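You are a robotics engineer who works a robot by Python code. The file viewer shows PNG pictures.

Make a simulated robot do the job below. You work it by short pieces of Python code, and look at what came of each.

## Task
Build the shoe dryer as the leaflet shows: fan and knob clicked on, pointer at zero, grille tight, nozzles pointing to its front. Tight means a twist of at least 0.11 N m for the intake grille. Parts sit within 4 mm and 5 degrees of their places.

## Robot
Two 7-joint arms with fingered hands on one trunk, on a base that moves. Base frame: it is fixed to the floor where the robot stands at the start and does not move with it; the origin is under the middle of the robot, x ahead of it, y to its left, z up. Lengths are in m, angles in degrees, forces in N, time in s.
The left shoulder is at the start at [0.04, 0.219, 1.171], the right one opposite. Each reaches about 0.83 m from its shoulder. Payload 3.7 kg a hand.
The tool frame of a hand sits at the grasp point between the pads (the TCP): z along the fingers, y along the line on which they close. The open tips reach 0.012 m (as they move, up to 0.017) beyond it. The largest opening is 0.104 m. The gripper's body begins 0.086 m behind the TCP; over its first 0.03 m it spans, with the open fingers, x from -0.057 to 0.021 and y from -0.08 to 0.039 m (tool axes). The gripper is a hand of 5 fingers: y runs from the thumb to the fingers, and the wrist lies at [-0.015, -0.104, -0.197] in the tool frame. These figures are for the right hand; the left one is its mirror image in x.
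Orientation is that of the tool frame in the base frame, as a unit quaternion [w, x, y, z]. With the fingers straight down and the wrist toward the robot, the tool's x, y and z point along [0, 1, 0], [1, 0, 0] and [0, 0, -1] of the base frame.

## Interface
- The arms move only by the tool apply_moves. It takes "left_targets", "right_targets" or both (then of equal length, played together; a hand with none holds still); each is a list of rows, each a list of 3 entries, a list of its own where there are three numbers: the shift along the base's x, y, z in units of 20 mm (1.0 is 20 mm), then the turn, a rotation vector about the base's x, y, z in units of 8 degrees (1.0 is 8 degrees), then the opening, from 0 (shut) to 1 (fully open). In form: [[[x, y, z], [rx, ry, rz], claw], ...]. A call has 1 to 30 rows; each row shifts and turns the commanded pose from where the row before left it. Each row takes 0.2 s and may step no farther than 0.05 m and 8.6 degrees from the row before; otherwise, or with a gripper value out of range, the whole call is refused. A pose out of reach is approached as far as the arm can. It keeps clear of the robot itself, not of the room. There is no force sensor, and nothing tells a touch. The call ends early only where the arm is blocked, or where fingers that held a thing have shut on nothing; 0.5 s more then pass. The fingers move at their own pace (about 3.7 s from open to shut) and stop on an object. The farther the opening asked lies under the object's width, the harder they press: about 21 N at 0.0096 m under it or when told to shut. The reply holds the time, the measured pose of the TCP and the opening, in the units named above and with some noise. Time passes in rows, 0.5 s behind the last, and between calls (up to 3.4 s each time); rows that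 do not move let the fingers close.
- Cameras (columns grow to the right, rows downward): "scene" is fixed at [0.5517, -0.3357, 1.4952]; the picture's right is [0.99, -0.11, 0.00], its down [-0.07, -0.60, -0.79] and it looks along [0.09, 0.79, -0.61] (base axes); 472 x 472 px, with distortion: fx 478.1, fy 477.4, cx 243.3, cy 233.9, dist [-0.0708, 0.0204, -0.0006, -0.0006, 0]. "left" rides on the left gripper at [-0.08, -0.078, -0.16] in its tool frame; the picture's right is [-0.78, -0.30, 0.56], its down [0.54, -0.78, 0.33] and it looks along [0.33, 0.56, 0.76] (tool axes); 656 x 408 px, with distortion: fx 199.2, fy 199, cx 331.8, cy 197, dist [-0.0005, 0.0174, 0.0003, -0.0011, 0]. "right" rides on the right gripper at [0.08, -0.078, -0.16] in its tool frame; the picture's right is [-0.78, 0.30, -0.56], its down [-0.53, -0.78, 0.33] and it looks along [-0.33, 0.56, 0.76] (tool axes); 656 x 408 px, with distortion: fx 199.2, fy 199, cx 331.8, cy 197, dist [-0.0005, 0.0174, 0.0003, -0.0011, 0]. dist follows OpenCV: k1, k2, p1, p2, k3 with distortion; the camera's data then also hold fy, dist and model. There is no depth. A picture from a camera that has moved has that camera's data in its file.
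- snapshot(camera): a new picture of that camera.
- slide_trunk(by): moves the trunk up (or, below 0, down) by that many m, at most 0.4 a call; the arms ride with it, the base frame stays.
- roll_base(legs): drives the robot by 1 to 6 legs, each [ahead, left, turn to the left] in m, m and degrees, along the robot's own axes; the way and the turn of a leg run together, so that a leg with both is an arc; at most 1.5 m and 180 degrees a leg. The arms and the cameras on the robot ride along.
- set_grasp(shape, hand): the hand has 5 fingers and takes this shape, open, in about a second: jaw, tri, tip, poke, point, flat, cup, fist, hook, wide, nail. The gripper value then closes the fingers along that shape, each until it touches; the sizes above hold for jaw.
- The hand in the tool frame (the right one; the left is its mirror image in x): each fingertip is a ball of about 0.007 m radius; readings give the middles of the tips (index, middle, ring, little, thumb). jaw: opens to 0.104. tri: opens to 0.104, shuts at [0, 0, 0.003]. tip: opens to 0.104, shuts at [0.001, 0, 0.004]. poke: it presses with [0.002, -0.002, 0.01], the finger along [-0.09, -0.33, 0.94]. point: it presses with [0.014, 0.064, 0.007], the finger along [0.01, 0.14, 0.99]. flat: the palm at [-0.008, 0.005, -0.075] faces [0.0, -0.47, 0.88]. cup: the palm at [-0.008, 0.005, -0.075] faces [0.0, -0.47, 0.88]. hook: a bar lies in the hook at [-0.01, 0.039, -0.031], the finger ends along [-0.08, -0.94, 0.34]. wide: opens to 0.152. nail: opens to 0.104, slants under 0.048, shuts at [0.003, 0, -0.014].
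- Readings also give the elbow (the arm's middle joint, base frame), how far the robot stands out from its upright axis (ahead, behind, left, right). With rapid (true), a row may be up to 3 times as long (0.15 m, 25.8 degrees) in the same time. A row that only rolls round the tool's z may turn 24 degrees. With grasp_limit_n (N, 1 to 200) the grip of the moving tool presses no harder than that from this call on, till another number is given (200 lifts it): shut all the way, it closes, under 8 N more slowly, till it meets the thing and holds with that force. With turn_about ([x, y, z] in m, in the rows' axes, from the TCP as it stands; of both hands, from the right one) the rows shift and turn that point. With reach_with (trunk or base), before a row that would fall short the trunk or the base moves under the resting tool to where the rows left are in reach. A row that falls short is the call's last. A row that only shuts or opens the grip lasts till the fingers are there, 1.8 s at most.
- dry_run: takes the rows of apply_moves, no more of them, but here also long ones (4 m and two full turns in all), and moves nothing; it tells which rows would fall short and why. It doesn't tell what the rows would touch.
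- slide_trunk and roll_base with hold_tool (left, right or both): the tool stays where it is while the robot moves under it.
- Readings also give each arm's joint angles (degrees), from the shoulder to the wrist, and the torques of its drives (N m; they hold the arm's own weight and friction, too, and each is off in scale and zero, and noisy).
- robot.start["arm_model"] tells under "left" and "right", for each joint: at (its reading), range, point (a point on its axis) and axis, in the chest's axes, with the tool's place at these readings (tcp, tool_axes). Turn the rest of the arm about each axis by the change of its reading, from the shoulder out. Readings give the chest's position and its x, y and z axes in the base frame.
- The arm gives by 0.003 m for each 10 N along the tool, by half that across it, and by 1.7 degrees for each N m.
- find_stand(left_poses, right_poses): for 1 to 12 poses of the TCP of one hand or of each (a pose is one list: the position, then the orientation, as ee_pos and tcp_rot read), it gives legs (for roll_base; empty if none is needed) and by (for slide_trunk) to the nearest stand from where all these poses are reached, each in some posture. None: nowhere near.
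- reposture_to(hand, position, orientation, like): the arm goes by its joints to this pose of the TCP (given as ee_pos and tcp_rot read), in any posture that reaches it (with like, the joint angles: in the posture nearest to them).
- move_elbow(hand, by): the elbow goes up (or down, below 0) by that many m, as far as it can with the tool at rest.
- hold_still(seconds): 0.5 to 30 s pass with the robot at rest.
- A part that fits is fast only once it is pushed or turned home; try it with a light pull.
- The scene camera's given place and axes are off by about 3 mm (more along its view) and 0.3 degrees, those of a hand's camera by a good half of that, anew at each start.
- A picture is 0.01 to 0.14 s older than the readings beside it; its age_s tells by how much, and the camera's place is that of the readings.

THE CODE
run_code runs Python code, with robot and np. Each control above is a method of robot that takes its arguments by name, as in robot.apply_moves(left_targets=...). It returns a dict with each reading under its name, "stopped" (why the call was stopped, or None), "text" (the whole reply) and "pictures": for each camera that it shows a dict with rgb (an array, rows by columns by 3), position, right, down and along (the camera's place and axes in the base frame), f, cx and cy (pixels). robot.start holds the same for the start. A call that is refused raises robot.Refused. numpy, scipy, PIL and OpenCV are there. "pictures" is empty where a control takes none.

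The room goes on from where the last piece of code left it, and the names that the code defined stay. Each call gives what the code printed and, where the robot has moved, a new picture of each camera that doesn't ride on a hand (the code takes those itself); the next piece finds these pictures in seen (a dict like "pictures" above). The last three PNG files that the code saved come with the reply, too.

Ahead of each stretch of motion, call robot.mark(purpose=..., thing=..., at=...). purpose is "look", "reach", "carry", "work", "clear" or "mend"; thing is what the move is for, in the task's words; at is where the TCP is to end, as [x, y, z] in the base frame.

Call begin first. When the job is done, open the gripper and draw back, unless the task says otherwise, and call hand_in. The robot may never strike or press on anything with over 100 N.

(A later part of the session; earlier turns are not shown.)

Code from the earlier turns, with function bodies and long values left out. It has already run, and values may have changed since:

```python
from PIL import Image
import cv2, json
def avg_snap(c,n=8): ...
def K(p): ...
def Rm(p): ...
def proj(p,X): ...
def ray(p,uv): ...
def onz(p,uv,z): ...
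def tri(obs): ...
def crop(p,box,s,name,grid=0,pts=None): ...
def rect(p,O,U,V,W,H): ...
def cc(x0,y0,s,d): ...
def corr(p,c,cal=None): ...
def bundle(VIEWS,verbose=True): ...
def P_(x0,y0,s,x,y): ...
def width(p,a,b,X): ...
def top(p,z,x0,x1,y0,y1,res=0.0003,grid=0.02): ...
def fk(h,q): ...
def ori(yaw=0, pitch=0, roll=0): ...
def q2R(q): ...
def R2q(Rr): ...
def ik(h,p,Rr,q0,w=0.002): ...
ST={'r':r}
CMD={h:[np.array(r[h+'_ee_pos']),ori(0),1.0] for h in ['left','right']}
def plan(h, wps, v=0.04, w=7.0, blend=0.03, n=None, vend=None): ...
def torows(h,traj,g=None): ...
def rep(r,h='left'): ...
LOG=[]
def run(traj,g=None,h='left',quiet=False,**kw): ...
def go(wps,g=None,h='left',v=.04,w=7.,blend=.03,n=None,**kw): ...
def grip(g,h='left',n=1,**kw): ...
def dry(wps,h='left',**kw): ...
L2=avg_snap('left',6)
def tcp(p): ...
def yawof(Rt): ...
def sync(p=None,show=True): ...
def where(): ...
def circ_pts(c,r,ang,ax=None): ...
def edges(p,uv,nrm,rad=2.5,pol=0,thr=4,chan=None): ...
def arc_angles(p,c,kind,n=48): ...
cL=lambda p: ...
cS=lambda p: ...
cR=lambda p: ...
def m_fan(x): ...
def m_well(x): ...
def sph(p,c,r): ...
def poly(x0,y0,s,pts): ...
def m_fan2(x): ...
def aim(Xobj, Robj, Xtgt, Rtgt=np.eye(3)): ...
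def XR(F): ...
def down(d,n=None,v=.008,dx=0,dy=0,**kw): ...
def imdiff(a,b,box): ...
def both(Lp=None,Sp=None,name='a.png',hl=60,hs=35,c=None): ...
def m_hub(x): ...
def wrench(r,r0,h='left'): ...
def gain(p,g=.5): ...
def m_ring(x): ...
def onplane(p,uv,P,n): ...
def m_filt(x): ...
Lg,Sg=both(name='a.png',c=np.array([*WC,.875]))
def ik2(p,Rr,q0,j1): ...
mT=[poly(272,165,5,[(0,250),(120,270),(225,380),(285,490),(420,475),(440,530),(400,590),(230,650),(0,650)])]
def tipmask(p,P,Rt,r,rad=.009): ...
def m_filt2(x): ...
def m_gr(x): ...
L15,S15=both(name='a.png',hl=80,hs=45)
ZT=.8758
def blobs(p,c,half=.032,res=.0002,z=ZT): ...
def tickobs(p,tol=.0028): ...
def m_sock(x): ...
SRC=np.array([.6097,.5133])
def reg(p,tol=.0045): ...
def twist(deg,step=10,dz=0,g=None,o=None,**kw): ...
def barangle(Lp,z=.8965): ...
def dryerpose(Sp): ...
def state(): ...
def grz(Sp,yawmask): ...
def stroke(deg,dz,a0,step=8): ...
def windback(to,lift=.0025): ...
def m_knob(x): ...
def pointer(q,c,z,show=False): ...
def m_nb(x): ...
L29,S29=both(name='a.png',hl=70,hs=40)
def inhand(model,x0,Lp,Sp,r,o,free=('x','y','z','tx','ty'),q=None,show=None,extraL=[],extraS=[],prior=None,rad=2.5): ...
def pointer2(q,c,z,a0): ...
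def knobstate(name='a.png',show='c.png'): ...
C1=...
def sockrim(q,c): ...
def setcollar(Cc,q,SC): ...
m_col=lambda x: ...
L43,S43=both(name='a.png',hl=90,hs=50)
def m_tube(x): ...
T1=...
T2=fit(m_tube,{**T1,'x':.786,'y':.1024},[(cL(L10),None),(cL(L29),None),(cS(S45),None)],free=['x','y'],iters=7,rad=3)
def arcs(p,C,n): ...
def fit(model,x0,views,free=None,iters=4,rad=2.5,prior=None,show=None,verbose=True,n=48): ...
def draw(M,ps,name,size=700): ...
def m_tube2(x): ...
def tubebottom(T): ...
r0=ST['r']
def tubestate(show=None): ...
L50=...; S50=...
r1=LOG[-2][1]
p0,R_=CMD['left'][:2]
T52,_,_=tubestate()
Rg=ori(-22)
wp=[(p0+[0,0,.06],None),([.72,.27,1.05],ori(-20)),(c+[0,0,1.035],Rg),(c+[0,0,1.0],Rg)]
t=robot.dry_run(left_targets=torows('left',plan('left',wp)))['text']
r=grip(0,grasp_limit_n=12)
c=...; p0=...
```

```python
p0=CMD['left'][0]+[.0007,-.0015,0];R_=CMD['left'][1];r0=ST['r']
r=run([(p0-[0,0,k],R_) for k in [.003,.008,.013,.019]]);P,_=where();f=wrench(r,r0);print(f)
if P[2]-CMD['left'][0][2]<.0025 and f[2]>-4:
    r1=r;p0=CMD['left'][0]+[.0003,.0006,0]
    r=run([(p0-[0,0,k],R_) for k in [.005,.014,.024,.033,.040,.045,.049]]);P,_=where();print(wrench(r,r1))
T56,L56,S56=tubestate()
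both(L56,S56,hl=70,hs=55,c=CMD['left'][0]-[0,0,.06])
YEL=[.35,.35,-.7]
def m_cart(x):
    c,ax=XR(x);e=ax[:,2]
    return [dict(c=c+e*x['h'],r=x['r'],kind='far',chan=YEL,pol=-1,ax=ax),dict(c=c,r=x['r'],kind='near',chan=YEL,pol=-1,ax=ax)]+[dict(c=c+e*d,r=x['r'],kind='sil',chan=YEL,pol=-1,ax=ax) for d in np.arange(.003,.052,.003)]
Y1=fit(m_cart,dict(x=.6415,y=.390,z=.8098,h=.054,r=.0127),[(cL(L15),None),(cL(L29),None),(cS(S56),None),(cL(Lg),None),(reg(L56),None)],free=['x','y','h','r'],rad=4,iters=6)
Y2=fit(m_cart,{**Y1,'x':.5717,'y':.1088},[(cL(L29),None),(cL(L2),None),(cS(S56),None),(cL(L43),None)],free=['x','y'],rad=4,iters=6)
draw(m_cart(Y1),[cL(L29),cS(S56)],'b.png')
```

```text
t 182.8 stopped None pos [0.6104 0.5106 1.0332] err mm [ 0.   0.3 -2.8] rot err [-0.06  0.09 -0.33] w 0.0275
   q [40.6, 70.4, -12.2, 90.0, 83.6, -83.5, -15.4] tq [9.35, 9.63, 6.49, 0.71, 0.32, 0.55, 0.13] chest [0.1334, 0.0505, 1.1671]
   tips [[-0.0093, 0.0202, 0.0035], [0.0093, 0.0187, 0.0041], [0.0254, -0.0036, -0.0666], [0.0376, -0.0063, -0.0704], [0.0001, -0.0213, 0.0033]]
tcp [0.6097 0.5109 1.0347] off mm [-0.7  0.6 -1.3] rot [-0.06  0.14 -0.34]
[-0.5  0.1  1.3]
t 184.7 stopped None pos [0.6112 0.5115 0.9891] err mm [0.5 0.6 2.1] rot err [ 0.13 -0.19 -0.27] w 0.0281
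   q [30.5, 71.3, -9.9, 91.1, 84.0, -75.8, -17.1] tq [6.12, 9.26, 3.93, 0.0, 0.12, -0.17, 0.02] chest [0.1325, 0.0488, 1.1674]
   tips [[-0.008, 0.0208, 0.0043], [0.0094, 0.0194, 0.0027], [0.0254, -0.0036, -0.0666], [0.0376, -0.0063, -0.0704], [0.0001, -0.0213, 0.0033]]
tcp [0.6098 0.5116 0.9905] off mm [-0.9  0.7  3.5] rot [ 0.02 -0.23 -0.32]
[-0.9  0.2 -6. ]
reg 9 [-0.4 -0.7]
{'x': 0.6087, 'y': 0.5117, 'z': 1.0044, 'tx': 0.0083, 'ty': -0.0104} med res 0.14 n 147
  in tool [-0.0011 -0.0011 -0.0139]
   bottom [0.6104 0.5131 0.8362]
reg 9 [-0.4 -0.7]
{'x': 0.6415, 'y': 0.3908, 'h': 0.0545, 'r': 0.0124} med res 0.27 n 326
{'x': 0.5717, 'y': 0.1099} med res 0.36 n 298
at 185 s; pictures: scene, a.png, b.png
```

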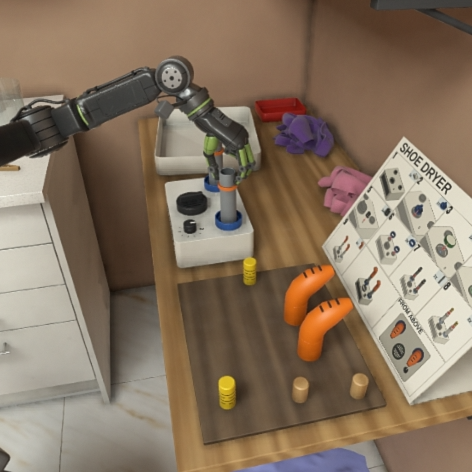

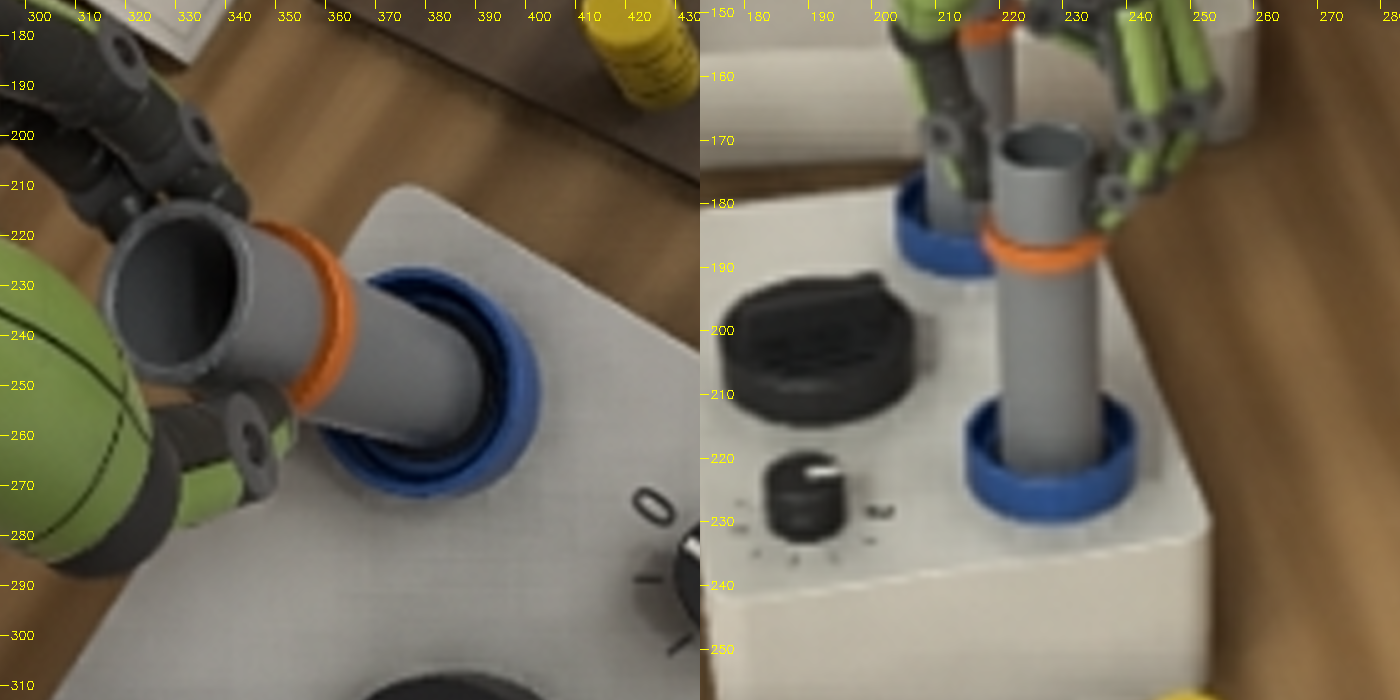

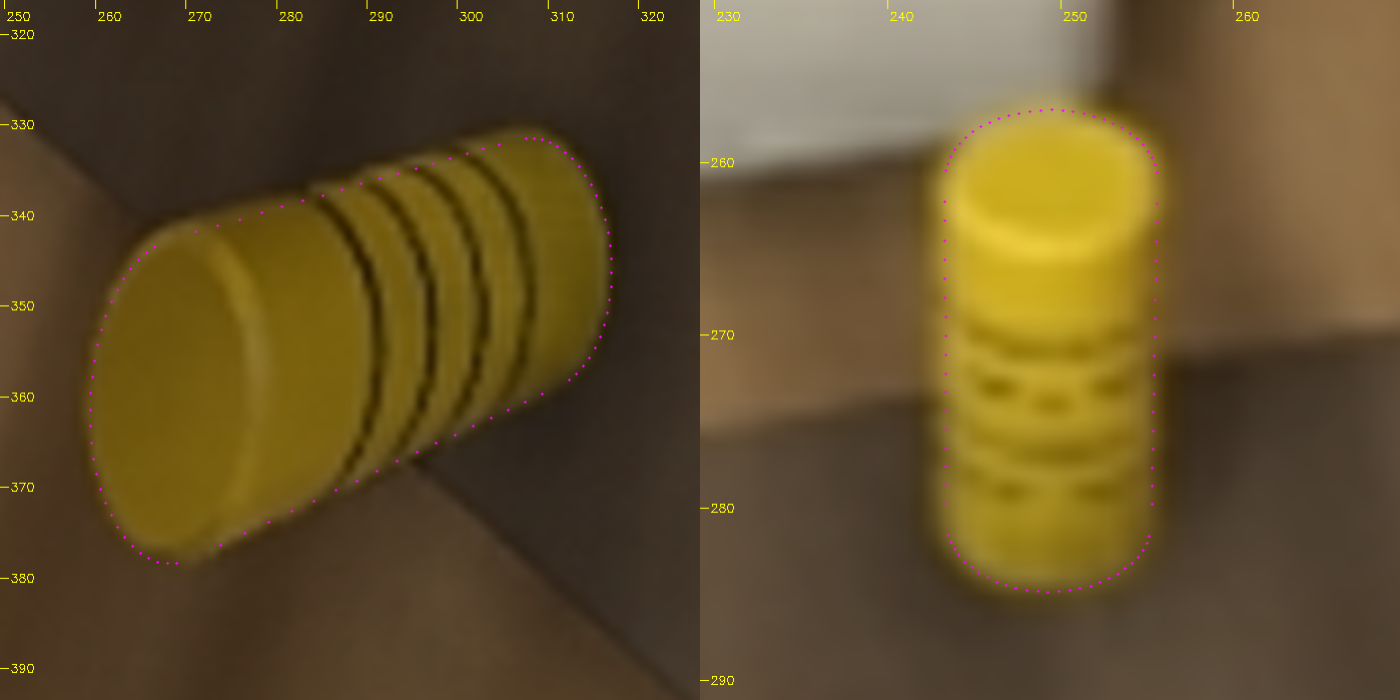

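```python
r=down(.0045,n=2);print(wrench(r,r1))
robot.mark(purpose='clear',thing='tube',at=[.611,.511,1.03])
p0,R_=CMD['left'][:2];p0=p0+[0,0,.008]
run([(p0-[0,0,.003],R_),(p0,R_),(p0,R_)],g=[0,0,.47])
TR,_,_=tubestate()
robot.mark(purpose='reach',thing='cartridge',at=[.6415,.3908,.861])
Rg=ori(-8);c=np.array([Y1['x'],Y1['y']-.001,0])
go([(p0+[0,0,.05],None),(c+[0,0,1.035],Rg),(c+[0,0,.888],Rg)],g=[.47]*4+[.38],blend=.04);P,Rt=where()
L57,S57=both(name='a.png',hl=70,hs=50)
Y57=fit(m_cart,Y1,[(cL(L57),mT+tipmask(cL(L57),P,Rt,ST['r']))],free=['x','y'],rad=3,show='c.png')
print('rel',XR(Y57)[0]-P)
```

```text
t 185.3 stopped None pos [0.6095 0.511  0.9904] err mm [-1.2  0.1  7.9] rot err [ 0.07 -0.51 -0.17] w 0.0279
   q [30.1, 71.2, -9.8, 91.0, 84.0, -75.4, -17.2] tq [3.19, 7.52, 1.84, -0.31, 0.0, -0.54, -0.04] chest [0.1313, 0.0502, 1.1676]
   tips [[-0.008, 0.0208, 0.0043], [0.0094, 0.0194, 0.0027], [0.0254, -0.0036, -0.0666], [0.0376, -0.0063, -0.0704], [0.0001, -0.0213, 0.0033]]
[  0.2  -0.7 -12.3]
t 187.2 stopped None pos [0.6094 0.511  0.9903] err mm [-1.3  0.1 -0.2] rot err [-0.06  0.1  -0.43] w 0.049
   q [30.7, 71.2, -10.1, 91.0, 84.0, -76.1, -17.0] tq [8.59, 10.42, 6.12, 0.63, 0.26, 0.51, 0.11] chest [0.133, 0.0492, 1.1662]
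   tips [[-0.0075, 0.0309, 0.0042], [0.0093, 0.0311, 0.0034], [0.0253, -0.0069, -0.0572], [0.0374, -0.0073, -0.0627], [0.0005, -0.0325, 0.0029]]
reg 9 [-1.  -0.4]
{'x': 0.6094, 'y': 0.5124, 'z': 1.0045, 'tx': 0.0029, 'ty': -0.0041} med res 0.13 n 194
  in tool [-0.0003 -0.0008 -0.0135]
   bottom [0.6101 0.5129 0.8362]
t 189.7 stopped None pos [0.6419 0.3912 0.887 ] err mm [ 0.4  1.4 -1. ] rot err [ 0.08 -0.09 -0.28] w 0.0387
   q [29.6, 57.9, -25.5, 104.5, 53.0, -68.7, 19.0] tq [10.11, 6.69, 5.76, 2.04, -0.15, 0.38, 0.13] chest [0.1332, 0.0487, 1.1662]
   tips [[-0.0085, 0.0268, 0.0039], [0.0087, 0.0266, 0.0036], [0.0253, -0.0071, -0.0551], [0.0373, -0.0082, -0.0621], [0.0001, -0.0274, 0.004]]
tcp [0.6408 0.3913 0.887 ] off mm [-0.7  1.5 -1. ] rot [ 0.14  0.06 -0.3 ]
{'x': 0.6415, 'y': 0.3909} med res 0.16 n 78
rel [ 0.0007 -0.0004 -0.0772]
at 190 s; pictures: scene, a.png, c.png
```

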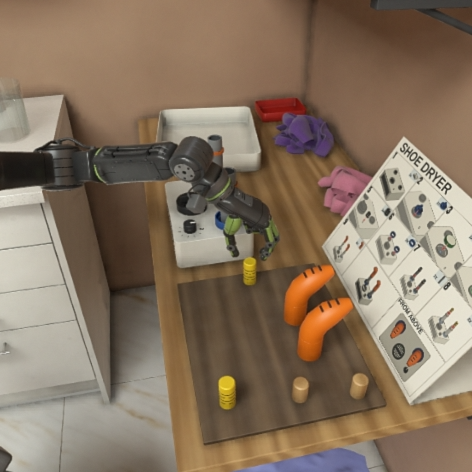

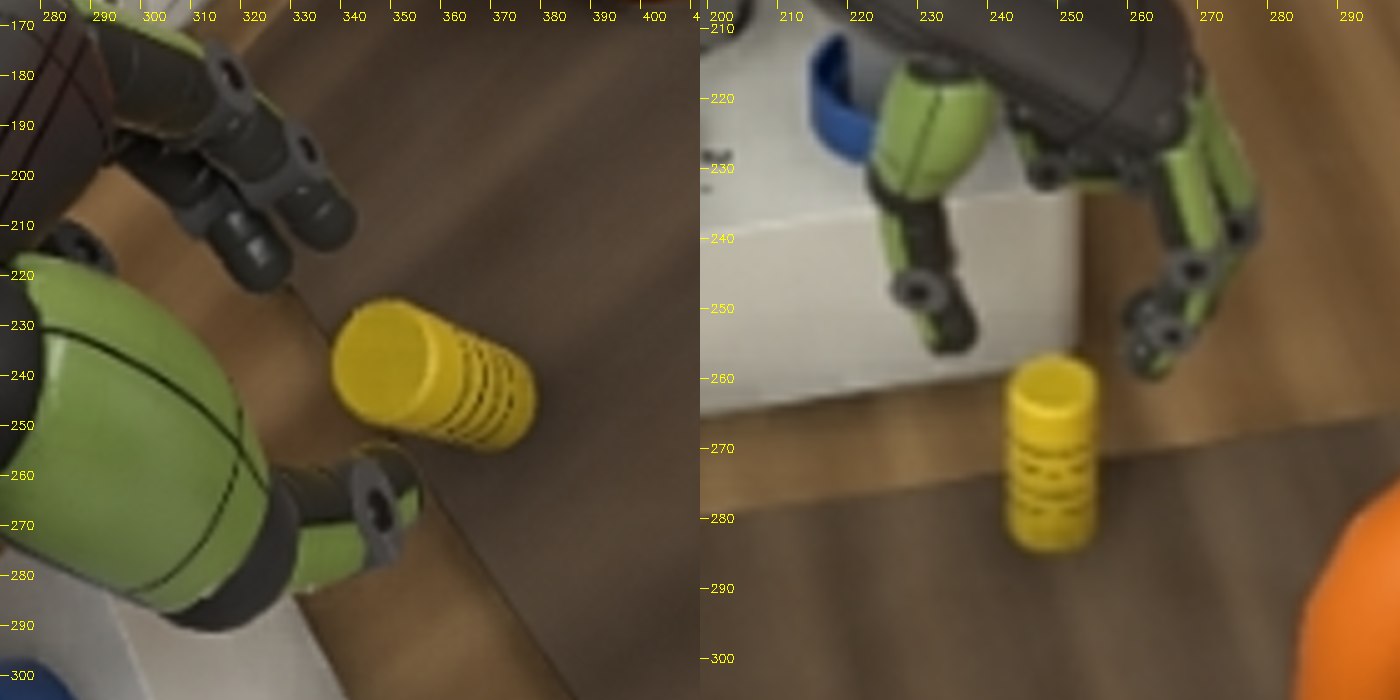

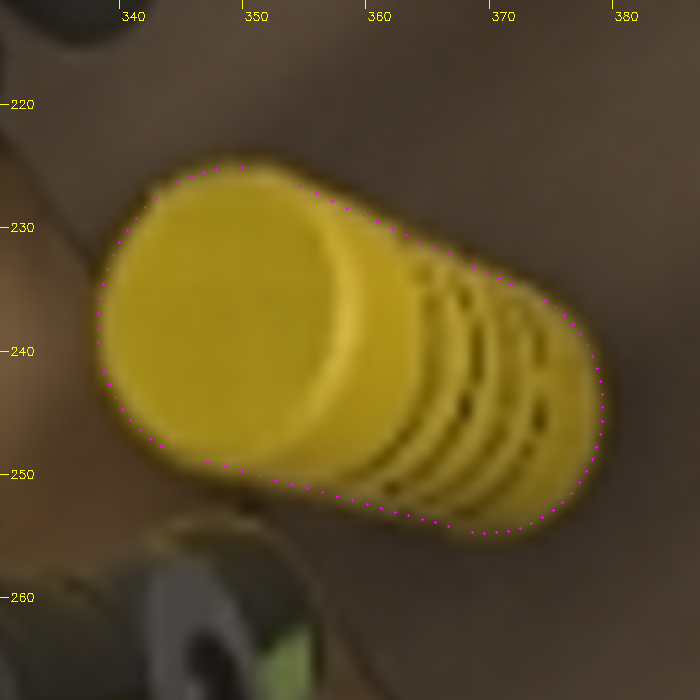

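```python
go([(CMD['left'][0]+[.0009,-.0004,-.0265],None)],v=.02);where()
r=grip(0,grasp_limit_n=8)
L58,S58=both(name='b.png',hl=60,hs=40)
def m_mouth(x): return m_tube(x)[:3]+m_tube2(x)[4:9]
def cartstate(Tb):
    Lp,Sp=both(name='a.png',hl=55,hs=35,c=CMD['left'][0]-[0,0,.04]);q=cL(Lp)
    Y=inhand(m_cart,Y1,Lp,Sp,ST['r'],[0,-.0005,.051],q=q,extraL=mT,rad=3)
    X,ax=XR(Y);a=np.linspace(0,6.28,20)
    mk=lambda p:[cv2.convexHull(np.vstack([proj(p,circ_pts(X+ax[:,2]*h,.0138,a,ax)) for h in [-.001,.055]]).astype(np.float32)).reshape(-1,2)]
    T=fit(m_mouth,Tb,[(q,mk(q)+mT),(cS(Sp),mk(cS(Sp)))],free=['x','y','z'],rad=2.5,iters=5)
    draw(m_cart(Y)+m_mouth(T)[:3],[q,cS(Sp)],'c.png')
    print('cartridge - mouth',np.round((X-XR(T)[0])*1e3,1));return Y,T
if .012<r['left_gripper_width']<.028:
    robot.mark(purpose='carry',thing='cartridge',at=[.593,.666,1.02])
    Rg=ori(-15);c=np.array([.5933,.6658,1.064]);p0=CMD['left'][0]
    go([(p0+[0,0,.09],None),([.63,.42,1.088],ori(-10)),(c+[0,0,.024],Rg),(c,Rg)],v=.04);where()
    Y59,T59=cartstate(T52)
```

```text
t 191.3 stopped None pos [0.6416 0.3905 0.8619] err mm [-0.8  1.1  0.4] rot err [ 0.08 -0.09 -0.28] w 0.0385
   q [27.3, 56.8, -26.4, 102.8, 50.9, -65.5, 18.6] tq [10.37, 7.58, 6.09, 1.65, -0.04, 0.55, 0.03] chest [0.1335, 0.049, 1.1668]
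   tips [[-0.0085, 0.0268, 0.0039], [0.0087, 0.0266, 0.0036], [0.0253, -0.0071, -0.0551], [0.0373, -0.0082, -0.0621], [0.0001, -0.0274, 0.004]]
tcp [0.642  0.3898 0.8617] off mm [-0.4  0.4  0.2] rot [-0.03  0.07 -0.34]
t 193.0 stopped None pos [0.6416 0.3905 0.8619] err mm [-0.8  1.1  0.4] rot err [ 0.08 -0.09 -0.28] w 0.0191
   q [27.3, 56.7, -26.4, 102.8, 50.9, -65.5, 18.6] tq [9.69, 7.15, 5.6, 2.22, -0.12, 0.43, 0.11] chest [0.1335, 0.049, 1.1668]
   tips [[-0.0084, 0.0151, 0.0037], [0.0091, 0.0146, 0.0045], [0.0249, -0.0077, -0.0601], [0.0355, -0.0078, -0.0658], [0.0002, -0.0193, 0.0025]]
t 197.0 stopped None pos [0.5946 0.6669 1.0639] err mm [ 1.3  1.1 -0.1] rot err [ 0.25  0.05 -0.11] w 0.0189
   q [58.6, 70.0, -14.2, 57.9, 77.3, -92.0, -37.6] tq [8.59, 7.92, 4.71, 3.1, 0.56, 0.44, 0.15] chest [0.1336, 0.0502, 1.1665]
   tips [[-0.0084, 0.0151, 0.0037], [0.0091, 0.0146, 0.0045], [0.0248, -0.0042, -0.0663], [0.0375, -0.0055, -0.0703], [0.0, -0.0176, 0.0023]]
tcp [0.5946 0.6678 1.0637] off mm [ 1.3  2.  -0.3] rot [ 0.03 -0.12 -0.05]
{'x': 0.5934, 'y': 0.6678, 'z': 1.0122, 'tx': 0.008, 'ty': 0.0097} med res 0.14 n 102
  in tool [-0.0004 -0.0013  0.0516]
{'x': 0.5926, 'y': 0.6671, 'z': 1.0051} med res 0.14 n 153
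cartridge - mouth [0.8 0.7 7.1]
at 197 s; pictures: scene, b.png, a.png, c.png
```

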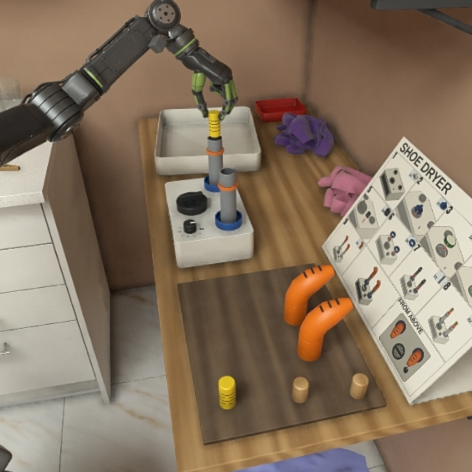

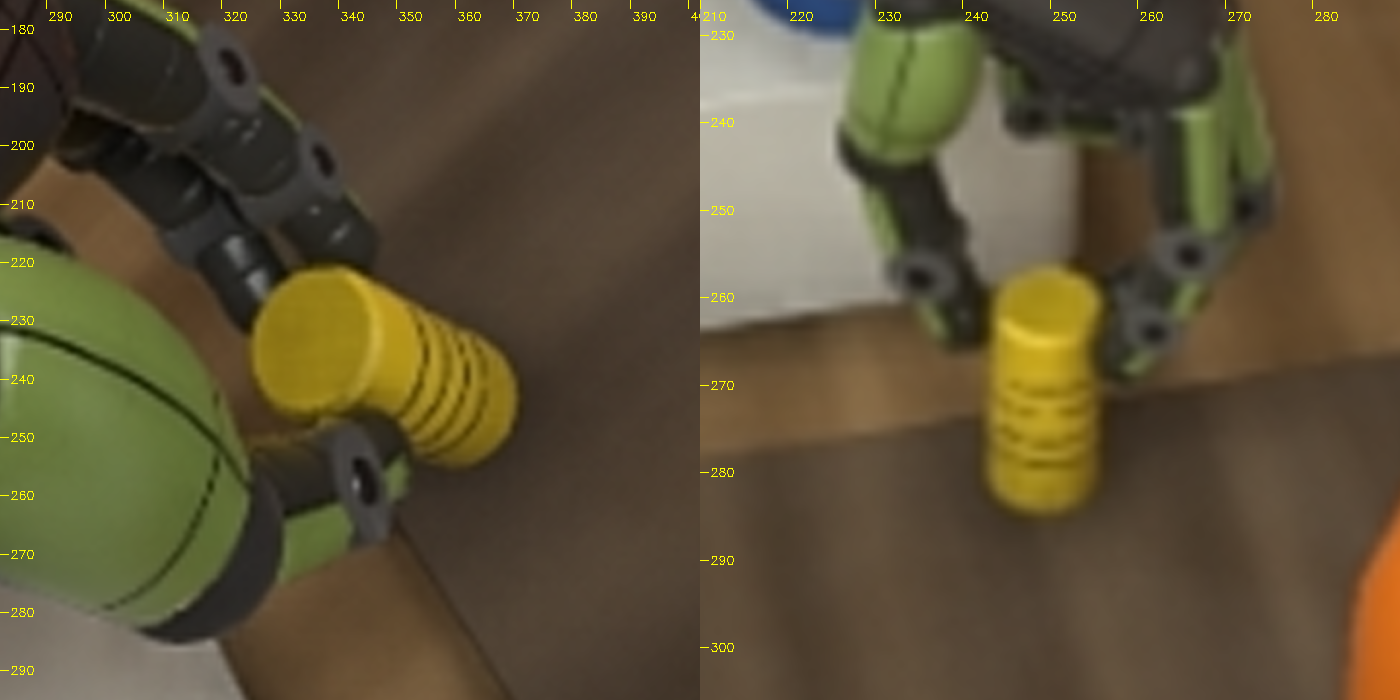

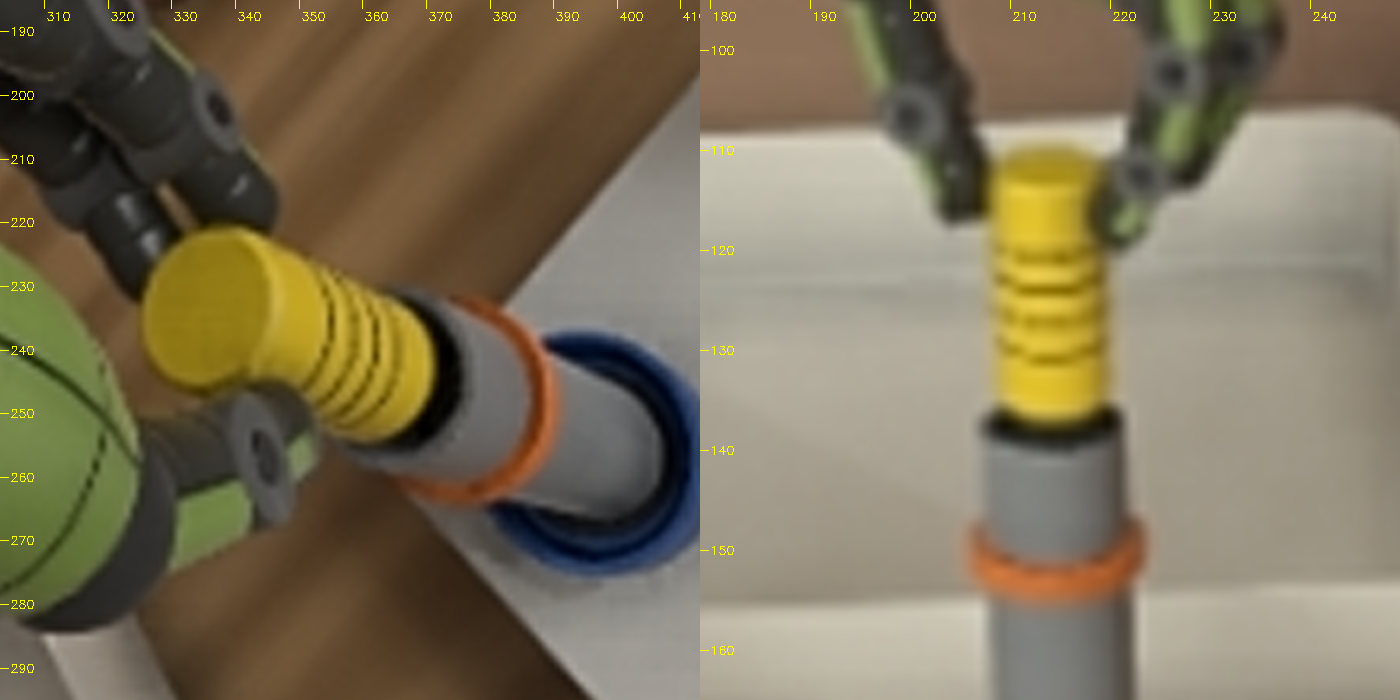

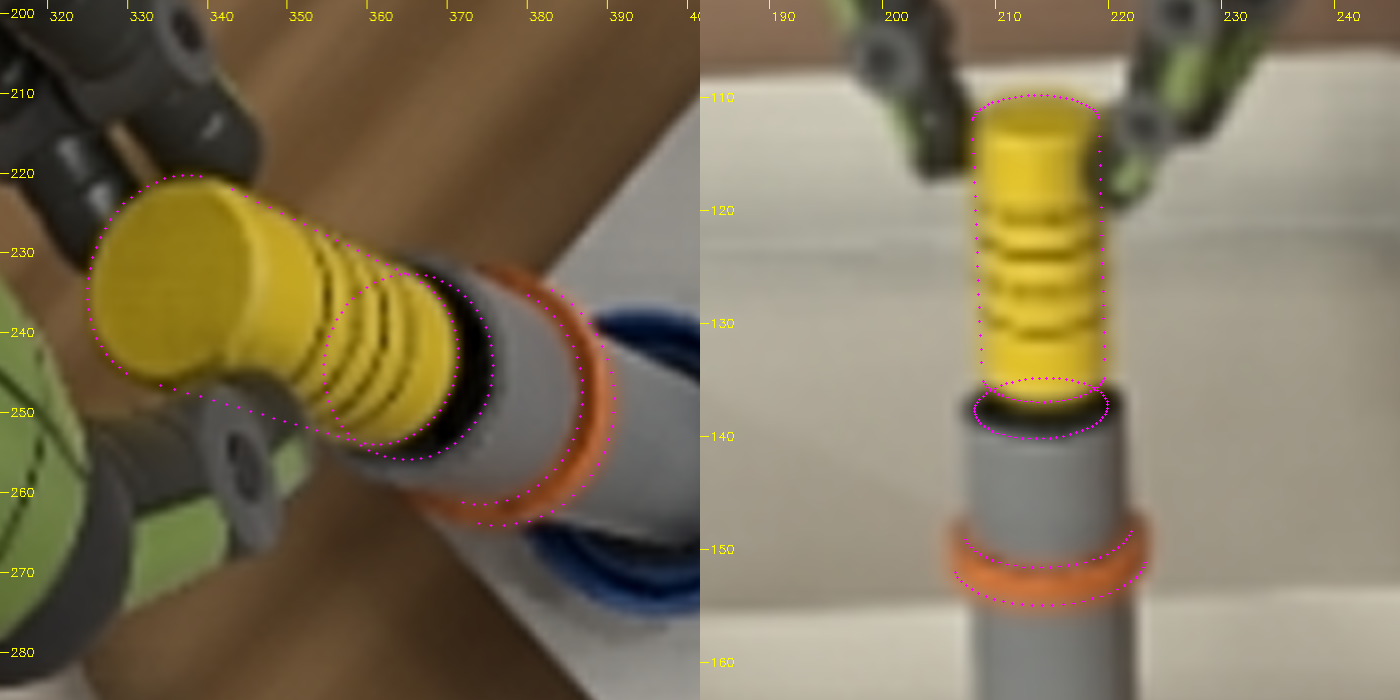

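```python
def insertcart(Y,T,depth=.038):
    d=XR(T)[0]-XR(Y)[0];p0=CMD['left'][0]+[d[0],d[1],0];R_=CMD['left'][1];r0=ST['r'];g=-d[2]
    z0=tcp(robot.snapshot(camera='left')['pictures']['left'])[0][2]-p0[2]
    r=run([(p0-[0,0,k],R_) for k in [g*.4,g,g+.006]]);P,_=where();f=wrench(r,r0);print(f)
    if P[2]-CMD['left'][0][2]-z0<.003 and f[2]>-4:
        r1=r;p0=CMD['left'][0];D=depth-.006
        r=run([(p0-[0,0,k*D],R_) for k in [.18,.45,.7,.88,1]]);P,_=where();print(wrench(r,r1))
    Lp,Sp=both(name='a.png',hl=55,hs=35,c=CMD['left'][0]-[0,0,.02])
    return inhand(m_ctop,Y1,Lp,Sp,ST['r'],[0,-.0005,.051],free=('x','y','z'),extraL=mT,rad=3)
def m_ctop(x): return m_cart(x)[:1]+m_cart(x)[-4:]
Y60=insertcart(Y59,T59)
```

```text
t 198.0 stopped None pos [0.5926 0.6668 1.049 ] err mm [ 0.1  1.7 -1.9] rot err [ 0.25  0.05 -0.11] w 0.0189
   q [54.1, 70.9, -12.6, 59.1, 79.2, -89.8, -37.6] tq [8.85, 8.75, 4.97, 2.37, 0.59, 0.39, 0.1] chest [0.1336, 0.0503, 1.1665]
   tips [[-0.0084, 0.0151, 0.0037], [0.0091, 0.0146, 0.0045], [0.0248, -0.0042, -0.0663], [0.0375, -0.0055, -0.0703], [0.0, -0.0176, 0.0023]]
tcp [0.5927 0.6674 1.0506] off mm [ 0.1  2.3 -0.3] rot [ 0.02 -0.03 -0.12]
[-0.8  0.3  0.9]
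t 199.5 stopped None pos [0.5914 0.665  1.0188] err mm [-1.1 -0.1 -0.1] rot err [ 0.09  0.07 -0.11] w 0.0189
   q [45.5, 72.7, -11.9, 61.2, 84.0, -83.9, -37.7] tq [8.03, 10.94, 4.98, 1.78, 0.64, 0.39, 0.09] chest [0.1335, 0.0503, 1.1663]
   tips [[-0.0084, 0.0151, 0.0037], [0.0091, 0.0146, 0.0045], [0.0248, -0.0042, -0.0663], [0.0375, -0.0055, -0.0703], [0.0, -0.0176, 0.0023]]
tcp [0.5922 0.6661 1.0193] off mm [-0.3  1.   0.4] rot [ 0.09 -0.05 -0.06]
[-1.2  0.6  1.3]
{'x': 0.5913, 'y': 0.6653, 'z': 0.9681} med res 0.12 n 19
  in tool [-0.0011 -0.0007  0.0511]
at 199 s; pictures: scene, a.png
```

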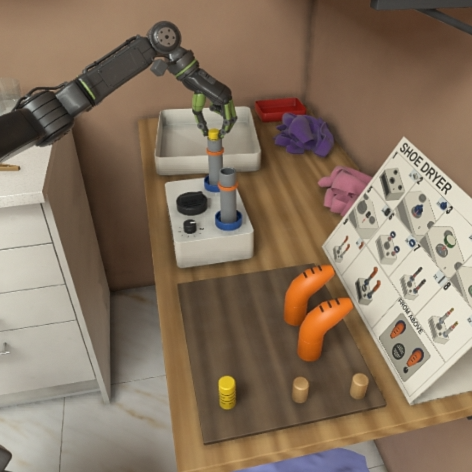

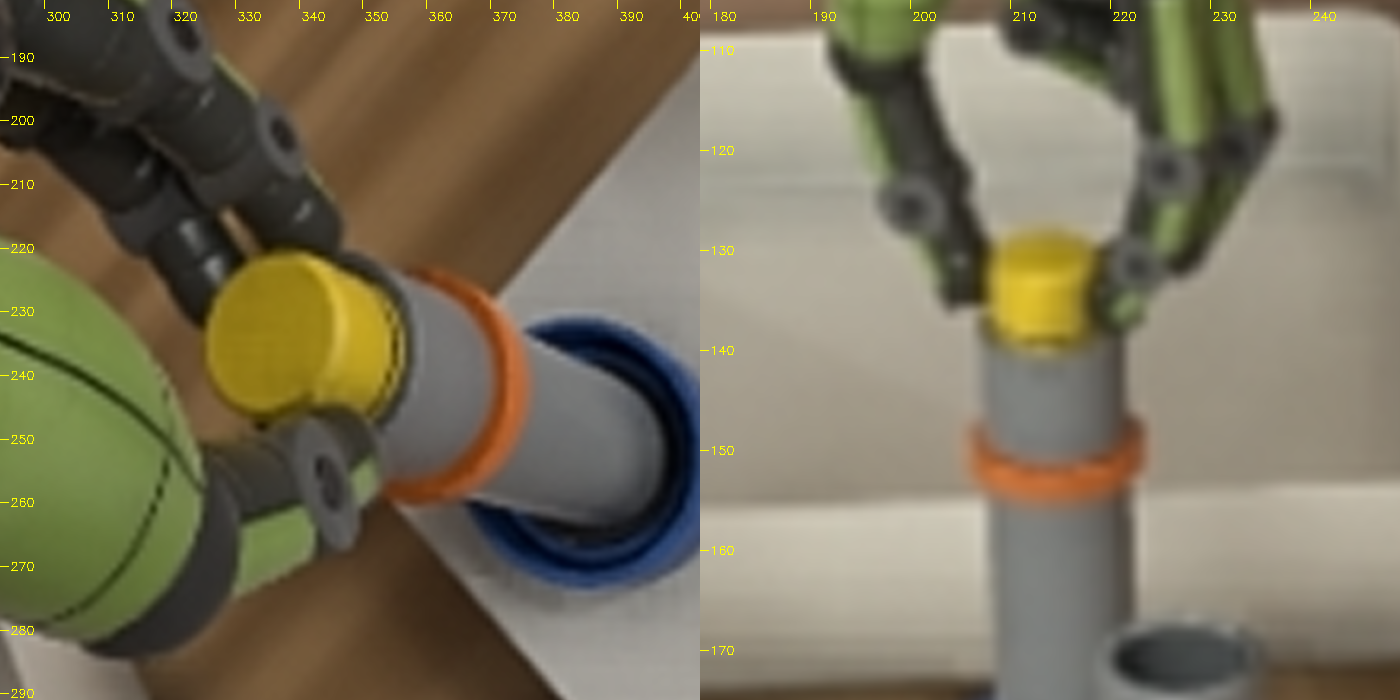

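```python
import inspect
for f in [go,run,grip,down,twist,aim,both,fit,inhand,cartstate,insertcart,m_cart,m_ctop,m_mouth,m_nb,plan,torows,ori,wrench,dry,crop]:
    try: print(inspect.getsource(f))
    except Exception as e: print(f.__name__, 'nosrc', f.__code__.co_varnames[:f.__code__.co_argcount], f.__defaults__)
print(CMD['left'])
L,S=both(name='a')
```

```text
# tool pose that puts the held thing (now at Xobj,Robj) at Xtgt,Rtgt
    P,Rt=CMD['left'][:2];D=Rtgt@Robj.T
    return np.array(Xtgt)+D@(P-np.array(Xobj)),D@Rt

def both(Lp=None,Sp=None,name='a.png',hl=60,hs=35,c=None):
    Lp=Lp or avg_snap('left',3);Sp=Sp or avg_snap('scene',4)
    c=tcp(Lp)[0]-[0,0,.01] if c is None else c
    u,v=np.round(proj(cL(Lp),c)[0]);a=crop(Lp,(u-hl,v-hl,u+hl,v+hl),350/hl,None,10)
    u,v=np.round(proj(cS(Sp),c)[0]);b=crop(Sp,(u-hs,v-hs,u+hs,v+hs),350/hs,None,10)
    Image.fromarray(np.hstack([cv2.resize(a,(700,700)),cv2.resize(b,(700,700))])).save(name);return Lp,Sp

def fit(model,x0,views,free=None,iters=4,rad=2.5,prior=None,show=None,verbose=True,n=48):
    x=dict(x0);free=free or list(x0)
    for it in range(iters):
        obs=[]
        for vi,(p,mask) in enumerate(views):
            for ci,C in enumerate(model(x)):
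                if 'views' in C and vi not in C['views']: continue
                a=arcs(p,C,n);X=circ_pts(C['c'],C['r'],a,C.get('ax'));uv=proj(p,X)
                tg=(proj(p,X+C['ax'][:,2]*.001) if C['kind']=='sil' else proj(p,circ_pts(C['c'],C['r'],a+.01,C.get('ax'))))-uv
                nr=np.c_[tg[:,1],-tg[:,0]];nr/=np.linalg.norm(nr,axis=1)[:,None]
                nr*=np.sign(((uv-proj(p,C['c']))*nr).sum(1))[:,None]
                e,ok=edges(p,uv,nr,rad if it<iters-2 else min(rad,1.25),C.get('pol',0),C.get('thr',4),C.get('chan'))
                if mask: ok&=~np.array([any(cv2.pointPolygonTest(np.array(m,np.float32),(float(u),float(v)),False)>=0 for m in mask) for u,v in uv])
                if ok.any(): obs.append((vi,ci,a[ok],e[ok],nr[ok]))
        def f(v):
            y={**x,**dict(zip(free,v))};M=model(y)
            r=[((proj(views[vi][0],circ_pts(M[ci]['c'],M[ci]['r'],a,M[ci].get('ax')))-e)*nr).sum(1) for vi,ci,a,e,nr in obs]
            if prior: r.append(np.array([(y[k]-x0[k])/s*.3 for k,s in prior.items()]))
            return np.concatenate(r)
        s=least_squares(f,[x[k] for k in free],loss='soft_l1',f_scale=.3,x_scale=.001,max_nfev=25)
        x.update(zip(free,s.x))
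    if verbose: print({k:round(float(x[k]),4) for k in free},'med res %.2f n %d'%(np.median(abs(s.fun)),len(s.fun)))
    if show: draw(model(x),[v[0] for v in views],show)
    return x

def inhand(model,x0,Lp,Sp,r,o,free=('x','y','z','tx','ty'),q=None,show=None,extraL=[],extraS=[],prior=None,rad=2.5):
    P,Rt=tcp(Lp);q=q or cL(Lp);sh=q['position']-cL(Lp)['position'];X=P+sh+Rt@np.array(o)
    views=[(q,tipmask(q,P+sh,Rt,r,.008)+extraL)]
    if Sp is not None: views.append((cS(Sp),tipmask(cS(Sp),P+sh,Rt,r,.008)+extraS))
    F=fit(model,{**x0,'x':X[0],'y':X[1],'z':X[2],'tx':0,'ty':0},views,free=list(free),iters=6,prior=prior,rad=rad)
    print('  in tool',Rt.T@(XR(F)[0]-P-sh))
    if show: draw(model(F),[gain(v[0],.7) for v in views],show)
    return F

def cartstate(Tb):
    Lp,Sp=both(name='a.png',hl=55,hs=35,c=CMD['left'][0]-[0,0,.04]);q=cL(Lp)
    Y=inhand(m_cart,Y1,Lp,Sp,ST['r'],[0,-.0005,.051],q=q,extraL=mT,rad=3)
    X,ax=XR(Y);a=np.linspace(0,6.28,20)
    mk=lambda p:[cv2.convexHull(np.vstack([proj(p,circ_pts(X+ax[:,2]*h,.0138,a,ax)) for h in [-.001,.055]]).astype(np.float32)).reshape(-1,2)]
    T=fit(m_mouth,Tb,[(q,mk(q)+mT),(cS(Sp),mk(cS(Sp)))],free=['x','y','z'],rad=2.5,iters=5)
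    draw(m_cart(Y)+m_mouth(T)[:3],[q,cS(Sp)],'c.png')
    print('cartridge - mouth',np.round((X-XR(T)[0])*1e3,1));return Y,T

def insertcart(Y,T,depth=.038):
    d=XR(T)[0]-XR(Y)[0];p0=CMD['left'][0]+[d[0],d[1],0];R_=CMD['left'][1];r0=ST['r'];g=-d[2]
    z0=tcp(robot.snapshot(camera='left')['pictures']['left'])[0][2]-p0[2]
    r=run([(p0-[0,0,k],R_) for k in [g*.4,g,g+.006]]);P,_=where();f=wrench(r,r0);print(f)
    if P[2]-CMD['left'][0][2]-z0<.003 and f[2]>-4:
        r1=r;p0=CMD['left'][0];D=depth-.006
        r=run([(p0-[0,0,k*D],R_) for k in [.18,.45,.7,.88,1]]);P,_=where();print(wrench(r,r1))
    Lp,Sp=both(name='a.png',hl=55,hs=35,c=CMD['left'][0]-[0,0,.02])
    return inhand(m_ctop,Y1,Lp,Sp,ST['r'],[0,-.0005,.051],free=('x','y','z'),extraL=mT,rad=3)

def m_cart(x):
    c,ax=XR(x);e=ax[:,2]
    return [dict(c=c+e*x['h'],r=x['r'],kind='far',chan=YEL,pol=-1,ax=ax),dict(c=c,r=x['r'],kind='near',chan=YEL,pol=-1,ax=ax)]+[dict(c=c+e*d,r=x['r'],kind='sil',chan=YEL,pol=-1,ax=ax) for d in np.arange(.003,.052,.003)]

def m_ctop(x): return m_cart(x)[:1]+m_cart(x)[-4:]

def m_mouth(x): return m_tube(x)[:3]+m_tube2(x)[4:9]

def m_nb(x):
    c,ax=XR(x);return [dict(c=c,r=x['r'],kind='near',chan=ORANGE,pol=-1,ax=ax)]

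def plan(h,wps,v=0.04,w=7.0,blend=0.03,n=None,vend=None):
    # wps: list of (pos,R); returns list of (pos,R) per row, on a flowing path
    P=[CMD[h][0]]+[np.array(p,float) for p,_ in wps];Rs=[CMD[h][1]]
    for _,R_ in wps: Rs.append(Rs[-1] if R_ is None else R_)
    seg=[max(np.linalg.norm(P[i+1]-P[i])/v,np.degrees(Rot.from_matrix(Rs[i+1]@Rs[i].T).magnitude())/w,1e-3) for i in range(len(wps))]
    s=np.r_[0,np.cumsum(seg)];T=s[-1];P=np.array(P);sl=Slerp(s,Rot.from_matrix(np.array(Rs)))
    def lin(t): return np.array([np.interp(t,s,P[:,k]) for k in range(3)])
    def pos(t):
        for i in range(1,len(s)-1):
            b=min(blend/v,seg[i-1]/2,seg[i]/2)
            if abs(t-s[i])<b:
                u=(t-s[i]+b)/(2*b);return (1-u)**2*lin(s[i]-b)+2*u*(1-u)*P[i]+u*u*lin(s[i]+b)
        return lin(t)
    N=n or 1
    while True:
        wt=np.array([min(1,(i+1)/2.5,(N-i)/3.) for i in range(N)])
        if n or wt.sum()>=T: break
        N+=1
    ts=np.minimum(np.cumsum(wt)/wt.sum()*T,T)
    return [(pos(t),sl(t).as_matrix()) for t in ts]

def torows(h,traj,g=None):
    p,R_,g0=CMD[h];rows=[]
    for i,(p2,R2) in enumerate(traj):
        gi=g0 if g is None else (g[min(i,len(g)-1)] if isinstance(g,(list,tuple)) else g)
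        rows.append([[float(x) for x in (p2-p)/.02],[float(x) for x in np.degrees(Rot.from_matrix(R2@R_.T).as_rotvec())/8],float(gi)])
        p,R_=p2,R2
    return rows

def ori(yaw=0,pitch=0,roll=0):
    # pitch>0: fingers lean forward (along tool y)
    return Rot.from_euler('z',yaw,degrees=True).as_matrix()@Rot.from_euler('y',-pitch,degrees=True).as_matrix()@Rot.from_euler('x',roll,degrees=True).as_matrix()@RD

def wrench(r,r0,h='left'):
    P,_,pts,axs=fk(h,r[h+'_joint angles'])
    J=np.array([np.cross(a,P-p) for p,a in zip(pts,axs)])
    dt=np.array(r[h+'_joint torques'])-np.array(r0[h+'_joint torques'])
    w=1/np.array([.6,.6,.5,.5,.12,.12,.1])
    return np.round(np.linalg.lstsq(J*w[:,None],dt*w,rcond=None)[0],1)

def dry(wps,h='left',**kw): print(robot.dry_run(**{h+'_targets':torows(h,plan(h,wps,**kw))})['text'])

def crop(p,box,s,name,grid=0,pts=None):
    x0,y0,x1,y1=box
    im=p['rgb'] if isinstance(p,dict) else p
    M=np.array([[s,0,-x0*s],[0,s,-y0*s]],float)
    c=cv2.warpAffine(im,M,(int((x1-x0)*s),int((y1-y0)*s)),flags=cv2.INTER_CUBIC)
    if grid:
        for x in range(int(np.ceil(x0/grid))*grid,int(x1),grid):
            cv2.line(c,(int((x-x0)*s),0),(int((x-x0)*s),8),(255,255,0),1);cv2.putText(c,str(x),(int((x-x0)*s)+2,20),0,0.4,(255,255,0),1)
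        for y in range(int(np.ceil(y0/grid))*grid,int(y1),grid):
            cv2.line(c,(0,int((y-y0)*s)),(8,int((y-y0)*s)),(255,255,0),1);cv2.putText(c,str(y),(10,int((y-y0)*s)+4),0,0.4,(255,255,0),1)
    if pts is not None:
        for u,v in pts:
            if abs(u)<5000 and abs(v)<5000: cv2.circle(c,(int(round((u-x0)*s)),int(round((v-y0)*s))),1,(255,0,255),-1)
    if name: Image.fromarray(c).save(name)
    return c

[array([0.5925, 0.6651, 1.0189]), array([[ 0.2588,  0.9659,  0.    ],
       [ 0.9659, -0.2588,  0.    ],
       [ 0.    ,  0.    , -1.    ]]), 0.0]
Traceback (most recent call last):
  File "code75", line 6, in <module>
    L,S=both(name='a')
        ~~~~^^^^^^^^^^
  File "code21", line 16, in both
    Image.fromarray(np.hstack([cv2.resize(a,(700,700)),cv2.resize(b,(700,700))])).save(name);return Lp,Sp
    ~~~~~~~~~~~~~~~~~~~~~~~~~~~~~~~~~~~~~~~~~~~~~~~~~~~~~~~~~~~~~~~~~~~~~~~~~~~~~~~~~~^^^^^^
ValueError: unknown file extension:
at 199 s; pictures: none, as the robot has not moved
```

```python
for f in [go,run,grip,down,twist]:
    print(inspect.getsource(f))
L,S=both(name='a.png')
Image.fromarray(cv2.resize(S['rgb'],None,fx=2.4,fy=2.4,interpolation=cv2.INTER_CUBIC)).save('b.png')
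Image.fromarray(cv2.resize(L['rgb'],None,fx=2,fy=2,interpolation=cv2.INTER_CUBIC)).save('c.png')
import os;print(os.getcwd(),os.listdir('.'))
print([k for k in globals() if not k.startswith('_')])
```

```text
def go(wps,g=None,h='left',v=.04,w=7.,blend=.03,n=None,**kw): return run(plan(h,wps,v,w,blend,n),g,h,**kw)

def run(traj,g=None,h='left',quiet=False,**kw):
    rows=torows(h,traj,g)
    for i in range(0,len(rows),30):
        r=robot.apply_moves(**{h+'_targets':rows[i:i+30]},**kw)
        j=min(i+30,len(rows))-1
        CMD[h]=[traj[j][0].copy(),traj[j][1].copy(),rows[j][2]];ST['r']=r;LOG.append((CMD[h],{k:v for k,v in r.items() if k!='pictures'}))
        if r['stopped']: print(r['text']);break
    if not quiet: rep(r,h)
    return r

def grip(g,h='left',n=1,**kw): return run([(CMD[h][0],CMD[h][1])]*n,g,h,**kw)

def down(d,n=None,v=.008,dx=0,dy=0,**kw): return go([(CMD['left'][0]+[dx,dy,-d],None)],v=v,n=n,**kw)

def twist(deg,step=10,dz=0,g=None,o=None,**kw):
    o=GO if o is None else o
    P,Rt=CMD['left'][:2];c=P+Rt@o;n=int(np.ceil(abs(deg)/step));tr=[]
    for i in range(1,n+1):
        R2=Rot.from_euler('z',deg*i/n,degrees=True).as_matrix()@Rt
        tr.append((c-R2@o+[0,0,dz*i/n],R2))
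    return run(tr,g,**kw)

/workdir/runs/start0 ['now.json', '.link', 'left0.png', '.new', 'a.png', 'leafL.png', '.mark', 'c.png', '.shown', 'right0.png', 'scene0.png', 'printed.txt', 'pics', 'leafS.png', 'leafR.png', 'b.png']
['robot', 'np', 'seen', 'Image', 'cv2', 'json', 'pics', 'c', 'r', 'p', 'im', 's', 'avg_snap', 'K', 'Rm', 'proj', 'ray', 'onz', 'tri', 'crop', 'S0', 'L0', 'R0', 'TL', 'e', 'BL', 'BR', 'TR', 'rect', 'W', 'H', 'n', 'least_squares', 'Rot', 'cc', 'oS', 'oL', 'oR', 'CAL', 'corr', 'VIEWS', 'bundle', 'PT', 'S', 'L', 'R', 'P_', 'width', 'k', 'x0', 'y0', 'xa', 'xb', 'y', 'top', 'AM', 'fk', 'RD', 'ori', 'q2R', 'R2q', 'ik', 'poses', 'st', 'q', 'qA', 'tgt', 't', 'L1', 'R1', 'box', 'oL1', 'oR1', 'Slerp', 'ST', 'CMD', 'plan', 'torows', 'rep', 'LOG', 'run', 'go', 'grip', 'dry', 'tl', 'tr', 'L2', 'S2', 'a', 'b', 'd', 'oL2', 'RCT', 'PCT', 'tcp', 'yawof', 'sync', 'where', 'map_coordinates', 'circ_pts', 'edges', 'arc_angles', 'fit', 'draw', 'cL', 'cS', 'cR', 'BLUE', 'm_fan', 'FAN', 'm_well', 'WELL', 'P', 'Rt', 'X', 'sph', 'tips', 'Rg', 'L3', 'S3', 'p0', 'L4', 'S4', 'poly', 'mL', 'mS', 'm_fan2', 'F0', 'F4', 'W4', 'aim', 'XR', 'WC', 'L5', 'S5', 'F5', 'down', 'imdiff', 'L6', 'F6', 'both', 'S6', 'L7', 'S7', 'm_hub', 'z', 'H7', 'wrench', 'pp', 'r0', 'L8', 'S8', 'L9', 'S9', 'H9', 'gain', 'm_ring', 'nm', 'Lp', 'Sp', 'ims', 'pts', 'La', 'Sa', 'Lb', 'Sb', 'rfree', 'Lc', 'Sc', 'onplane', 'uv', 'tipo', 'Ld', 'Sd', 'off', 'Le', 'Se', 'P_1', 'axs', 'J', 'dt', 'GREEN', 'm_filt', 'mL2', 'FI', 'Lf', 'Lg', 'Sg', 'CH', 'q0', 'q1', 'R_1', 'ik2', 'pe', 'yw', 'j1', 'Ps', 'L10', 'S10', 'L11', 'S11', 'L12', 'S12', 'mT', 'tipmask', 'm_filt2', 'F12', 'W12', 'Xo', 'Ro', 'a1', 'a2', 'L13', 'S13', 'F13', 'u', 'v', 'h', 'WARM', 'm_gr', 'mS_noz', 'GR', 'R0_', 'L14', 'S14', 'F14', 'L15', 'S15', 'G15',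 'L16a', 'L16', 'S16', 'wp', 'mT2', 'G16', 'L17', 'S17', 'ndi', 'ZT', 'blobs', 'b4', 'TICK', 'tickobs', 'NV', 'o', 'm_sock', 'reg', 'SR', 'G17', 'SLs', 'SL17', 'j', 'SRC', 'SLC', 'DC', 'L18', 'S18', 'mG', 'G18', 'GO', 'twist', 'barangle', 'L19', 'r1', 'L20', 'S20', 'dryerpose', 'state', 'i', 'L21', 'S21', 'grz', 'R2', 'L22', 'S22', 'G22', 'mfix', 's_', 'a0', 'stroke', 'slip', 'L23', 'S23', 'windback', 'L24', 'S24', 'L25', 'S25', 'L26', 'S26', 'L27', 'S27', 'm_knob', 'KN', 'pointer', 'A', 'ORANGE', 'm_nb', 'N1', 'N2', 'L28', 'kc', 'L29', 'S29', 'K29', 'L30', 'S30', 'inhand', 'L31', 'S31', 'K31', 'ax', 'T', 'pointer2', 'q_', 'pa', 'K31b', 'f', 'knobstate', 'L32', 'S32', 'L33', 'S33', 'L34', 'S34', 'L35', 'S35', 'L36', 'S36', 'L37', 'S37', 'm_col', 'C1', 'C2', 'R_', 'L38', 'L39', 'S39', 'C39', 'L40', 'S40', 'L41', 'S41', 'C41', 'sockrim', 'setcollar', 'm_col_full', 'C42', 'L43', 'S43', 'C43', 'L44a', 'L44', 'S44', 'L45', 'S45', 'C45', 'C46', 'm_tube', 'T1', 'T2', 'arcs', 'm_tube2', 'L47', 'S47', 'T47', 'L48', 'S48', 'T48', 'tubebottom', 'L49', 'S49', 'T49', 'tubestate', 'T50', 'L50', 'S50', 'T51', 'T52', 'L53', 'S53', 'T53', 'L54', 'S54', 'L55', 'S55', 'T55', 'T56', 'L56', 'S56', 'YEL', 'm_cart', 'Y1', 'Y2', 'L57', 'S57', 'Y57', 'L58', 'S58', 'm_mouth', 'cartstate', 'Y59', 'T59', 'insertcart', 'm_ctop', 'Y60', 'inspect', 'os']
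at 199 s; pictures: a.png, b.png, c.png
```

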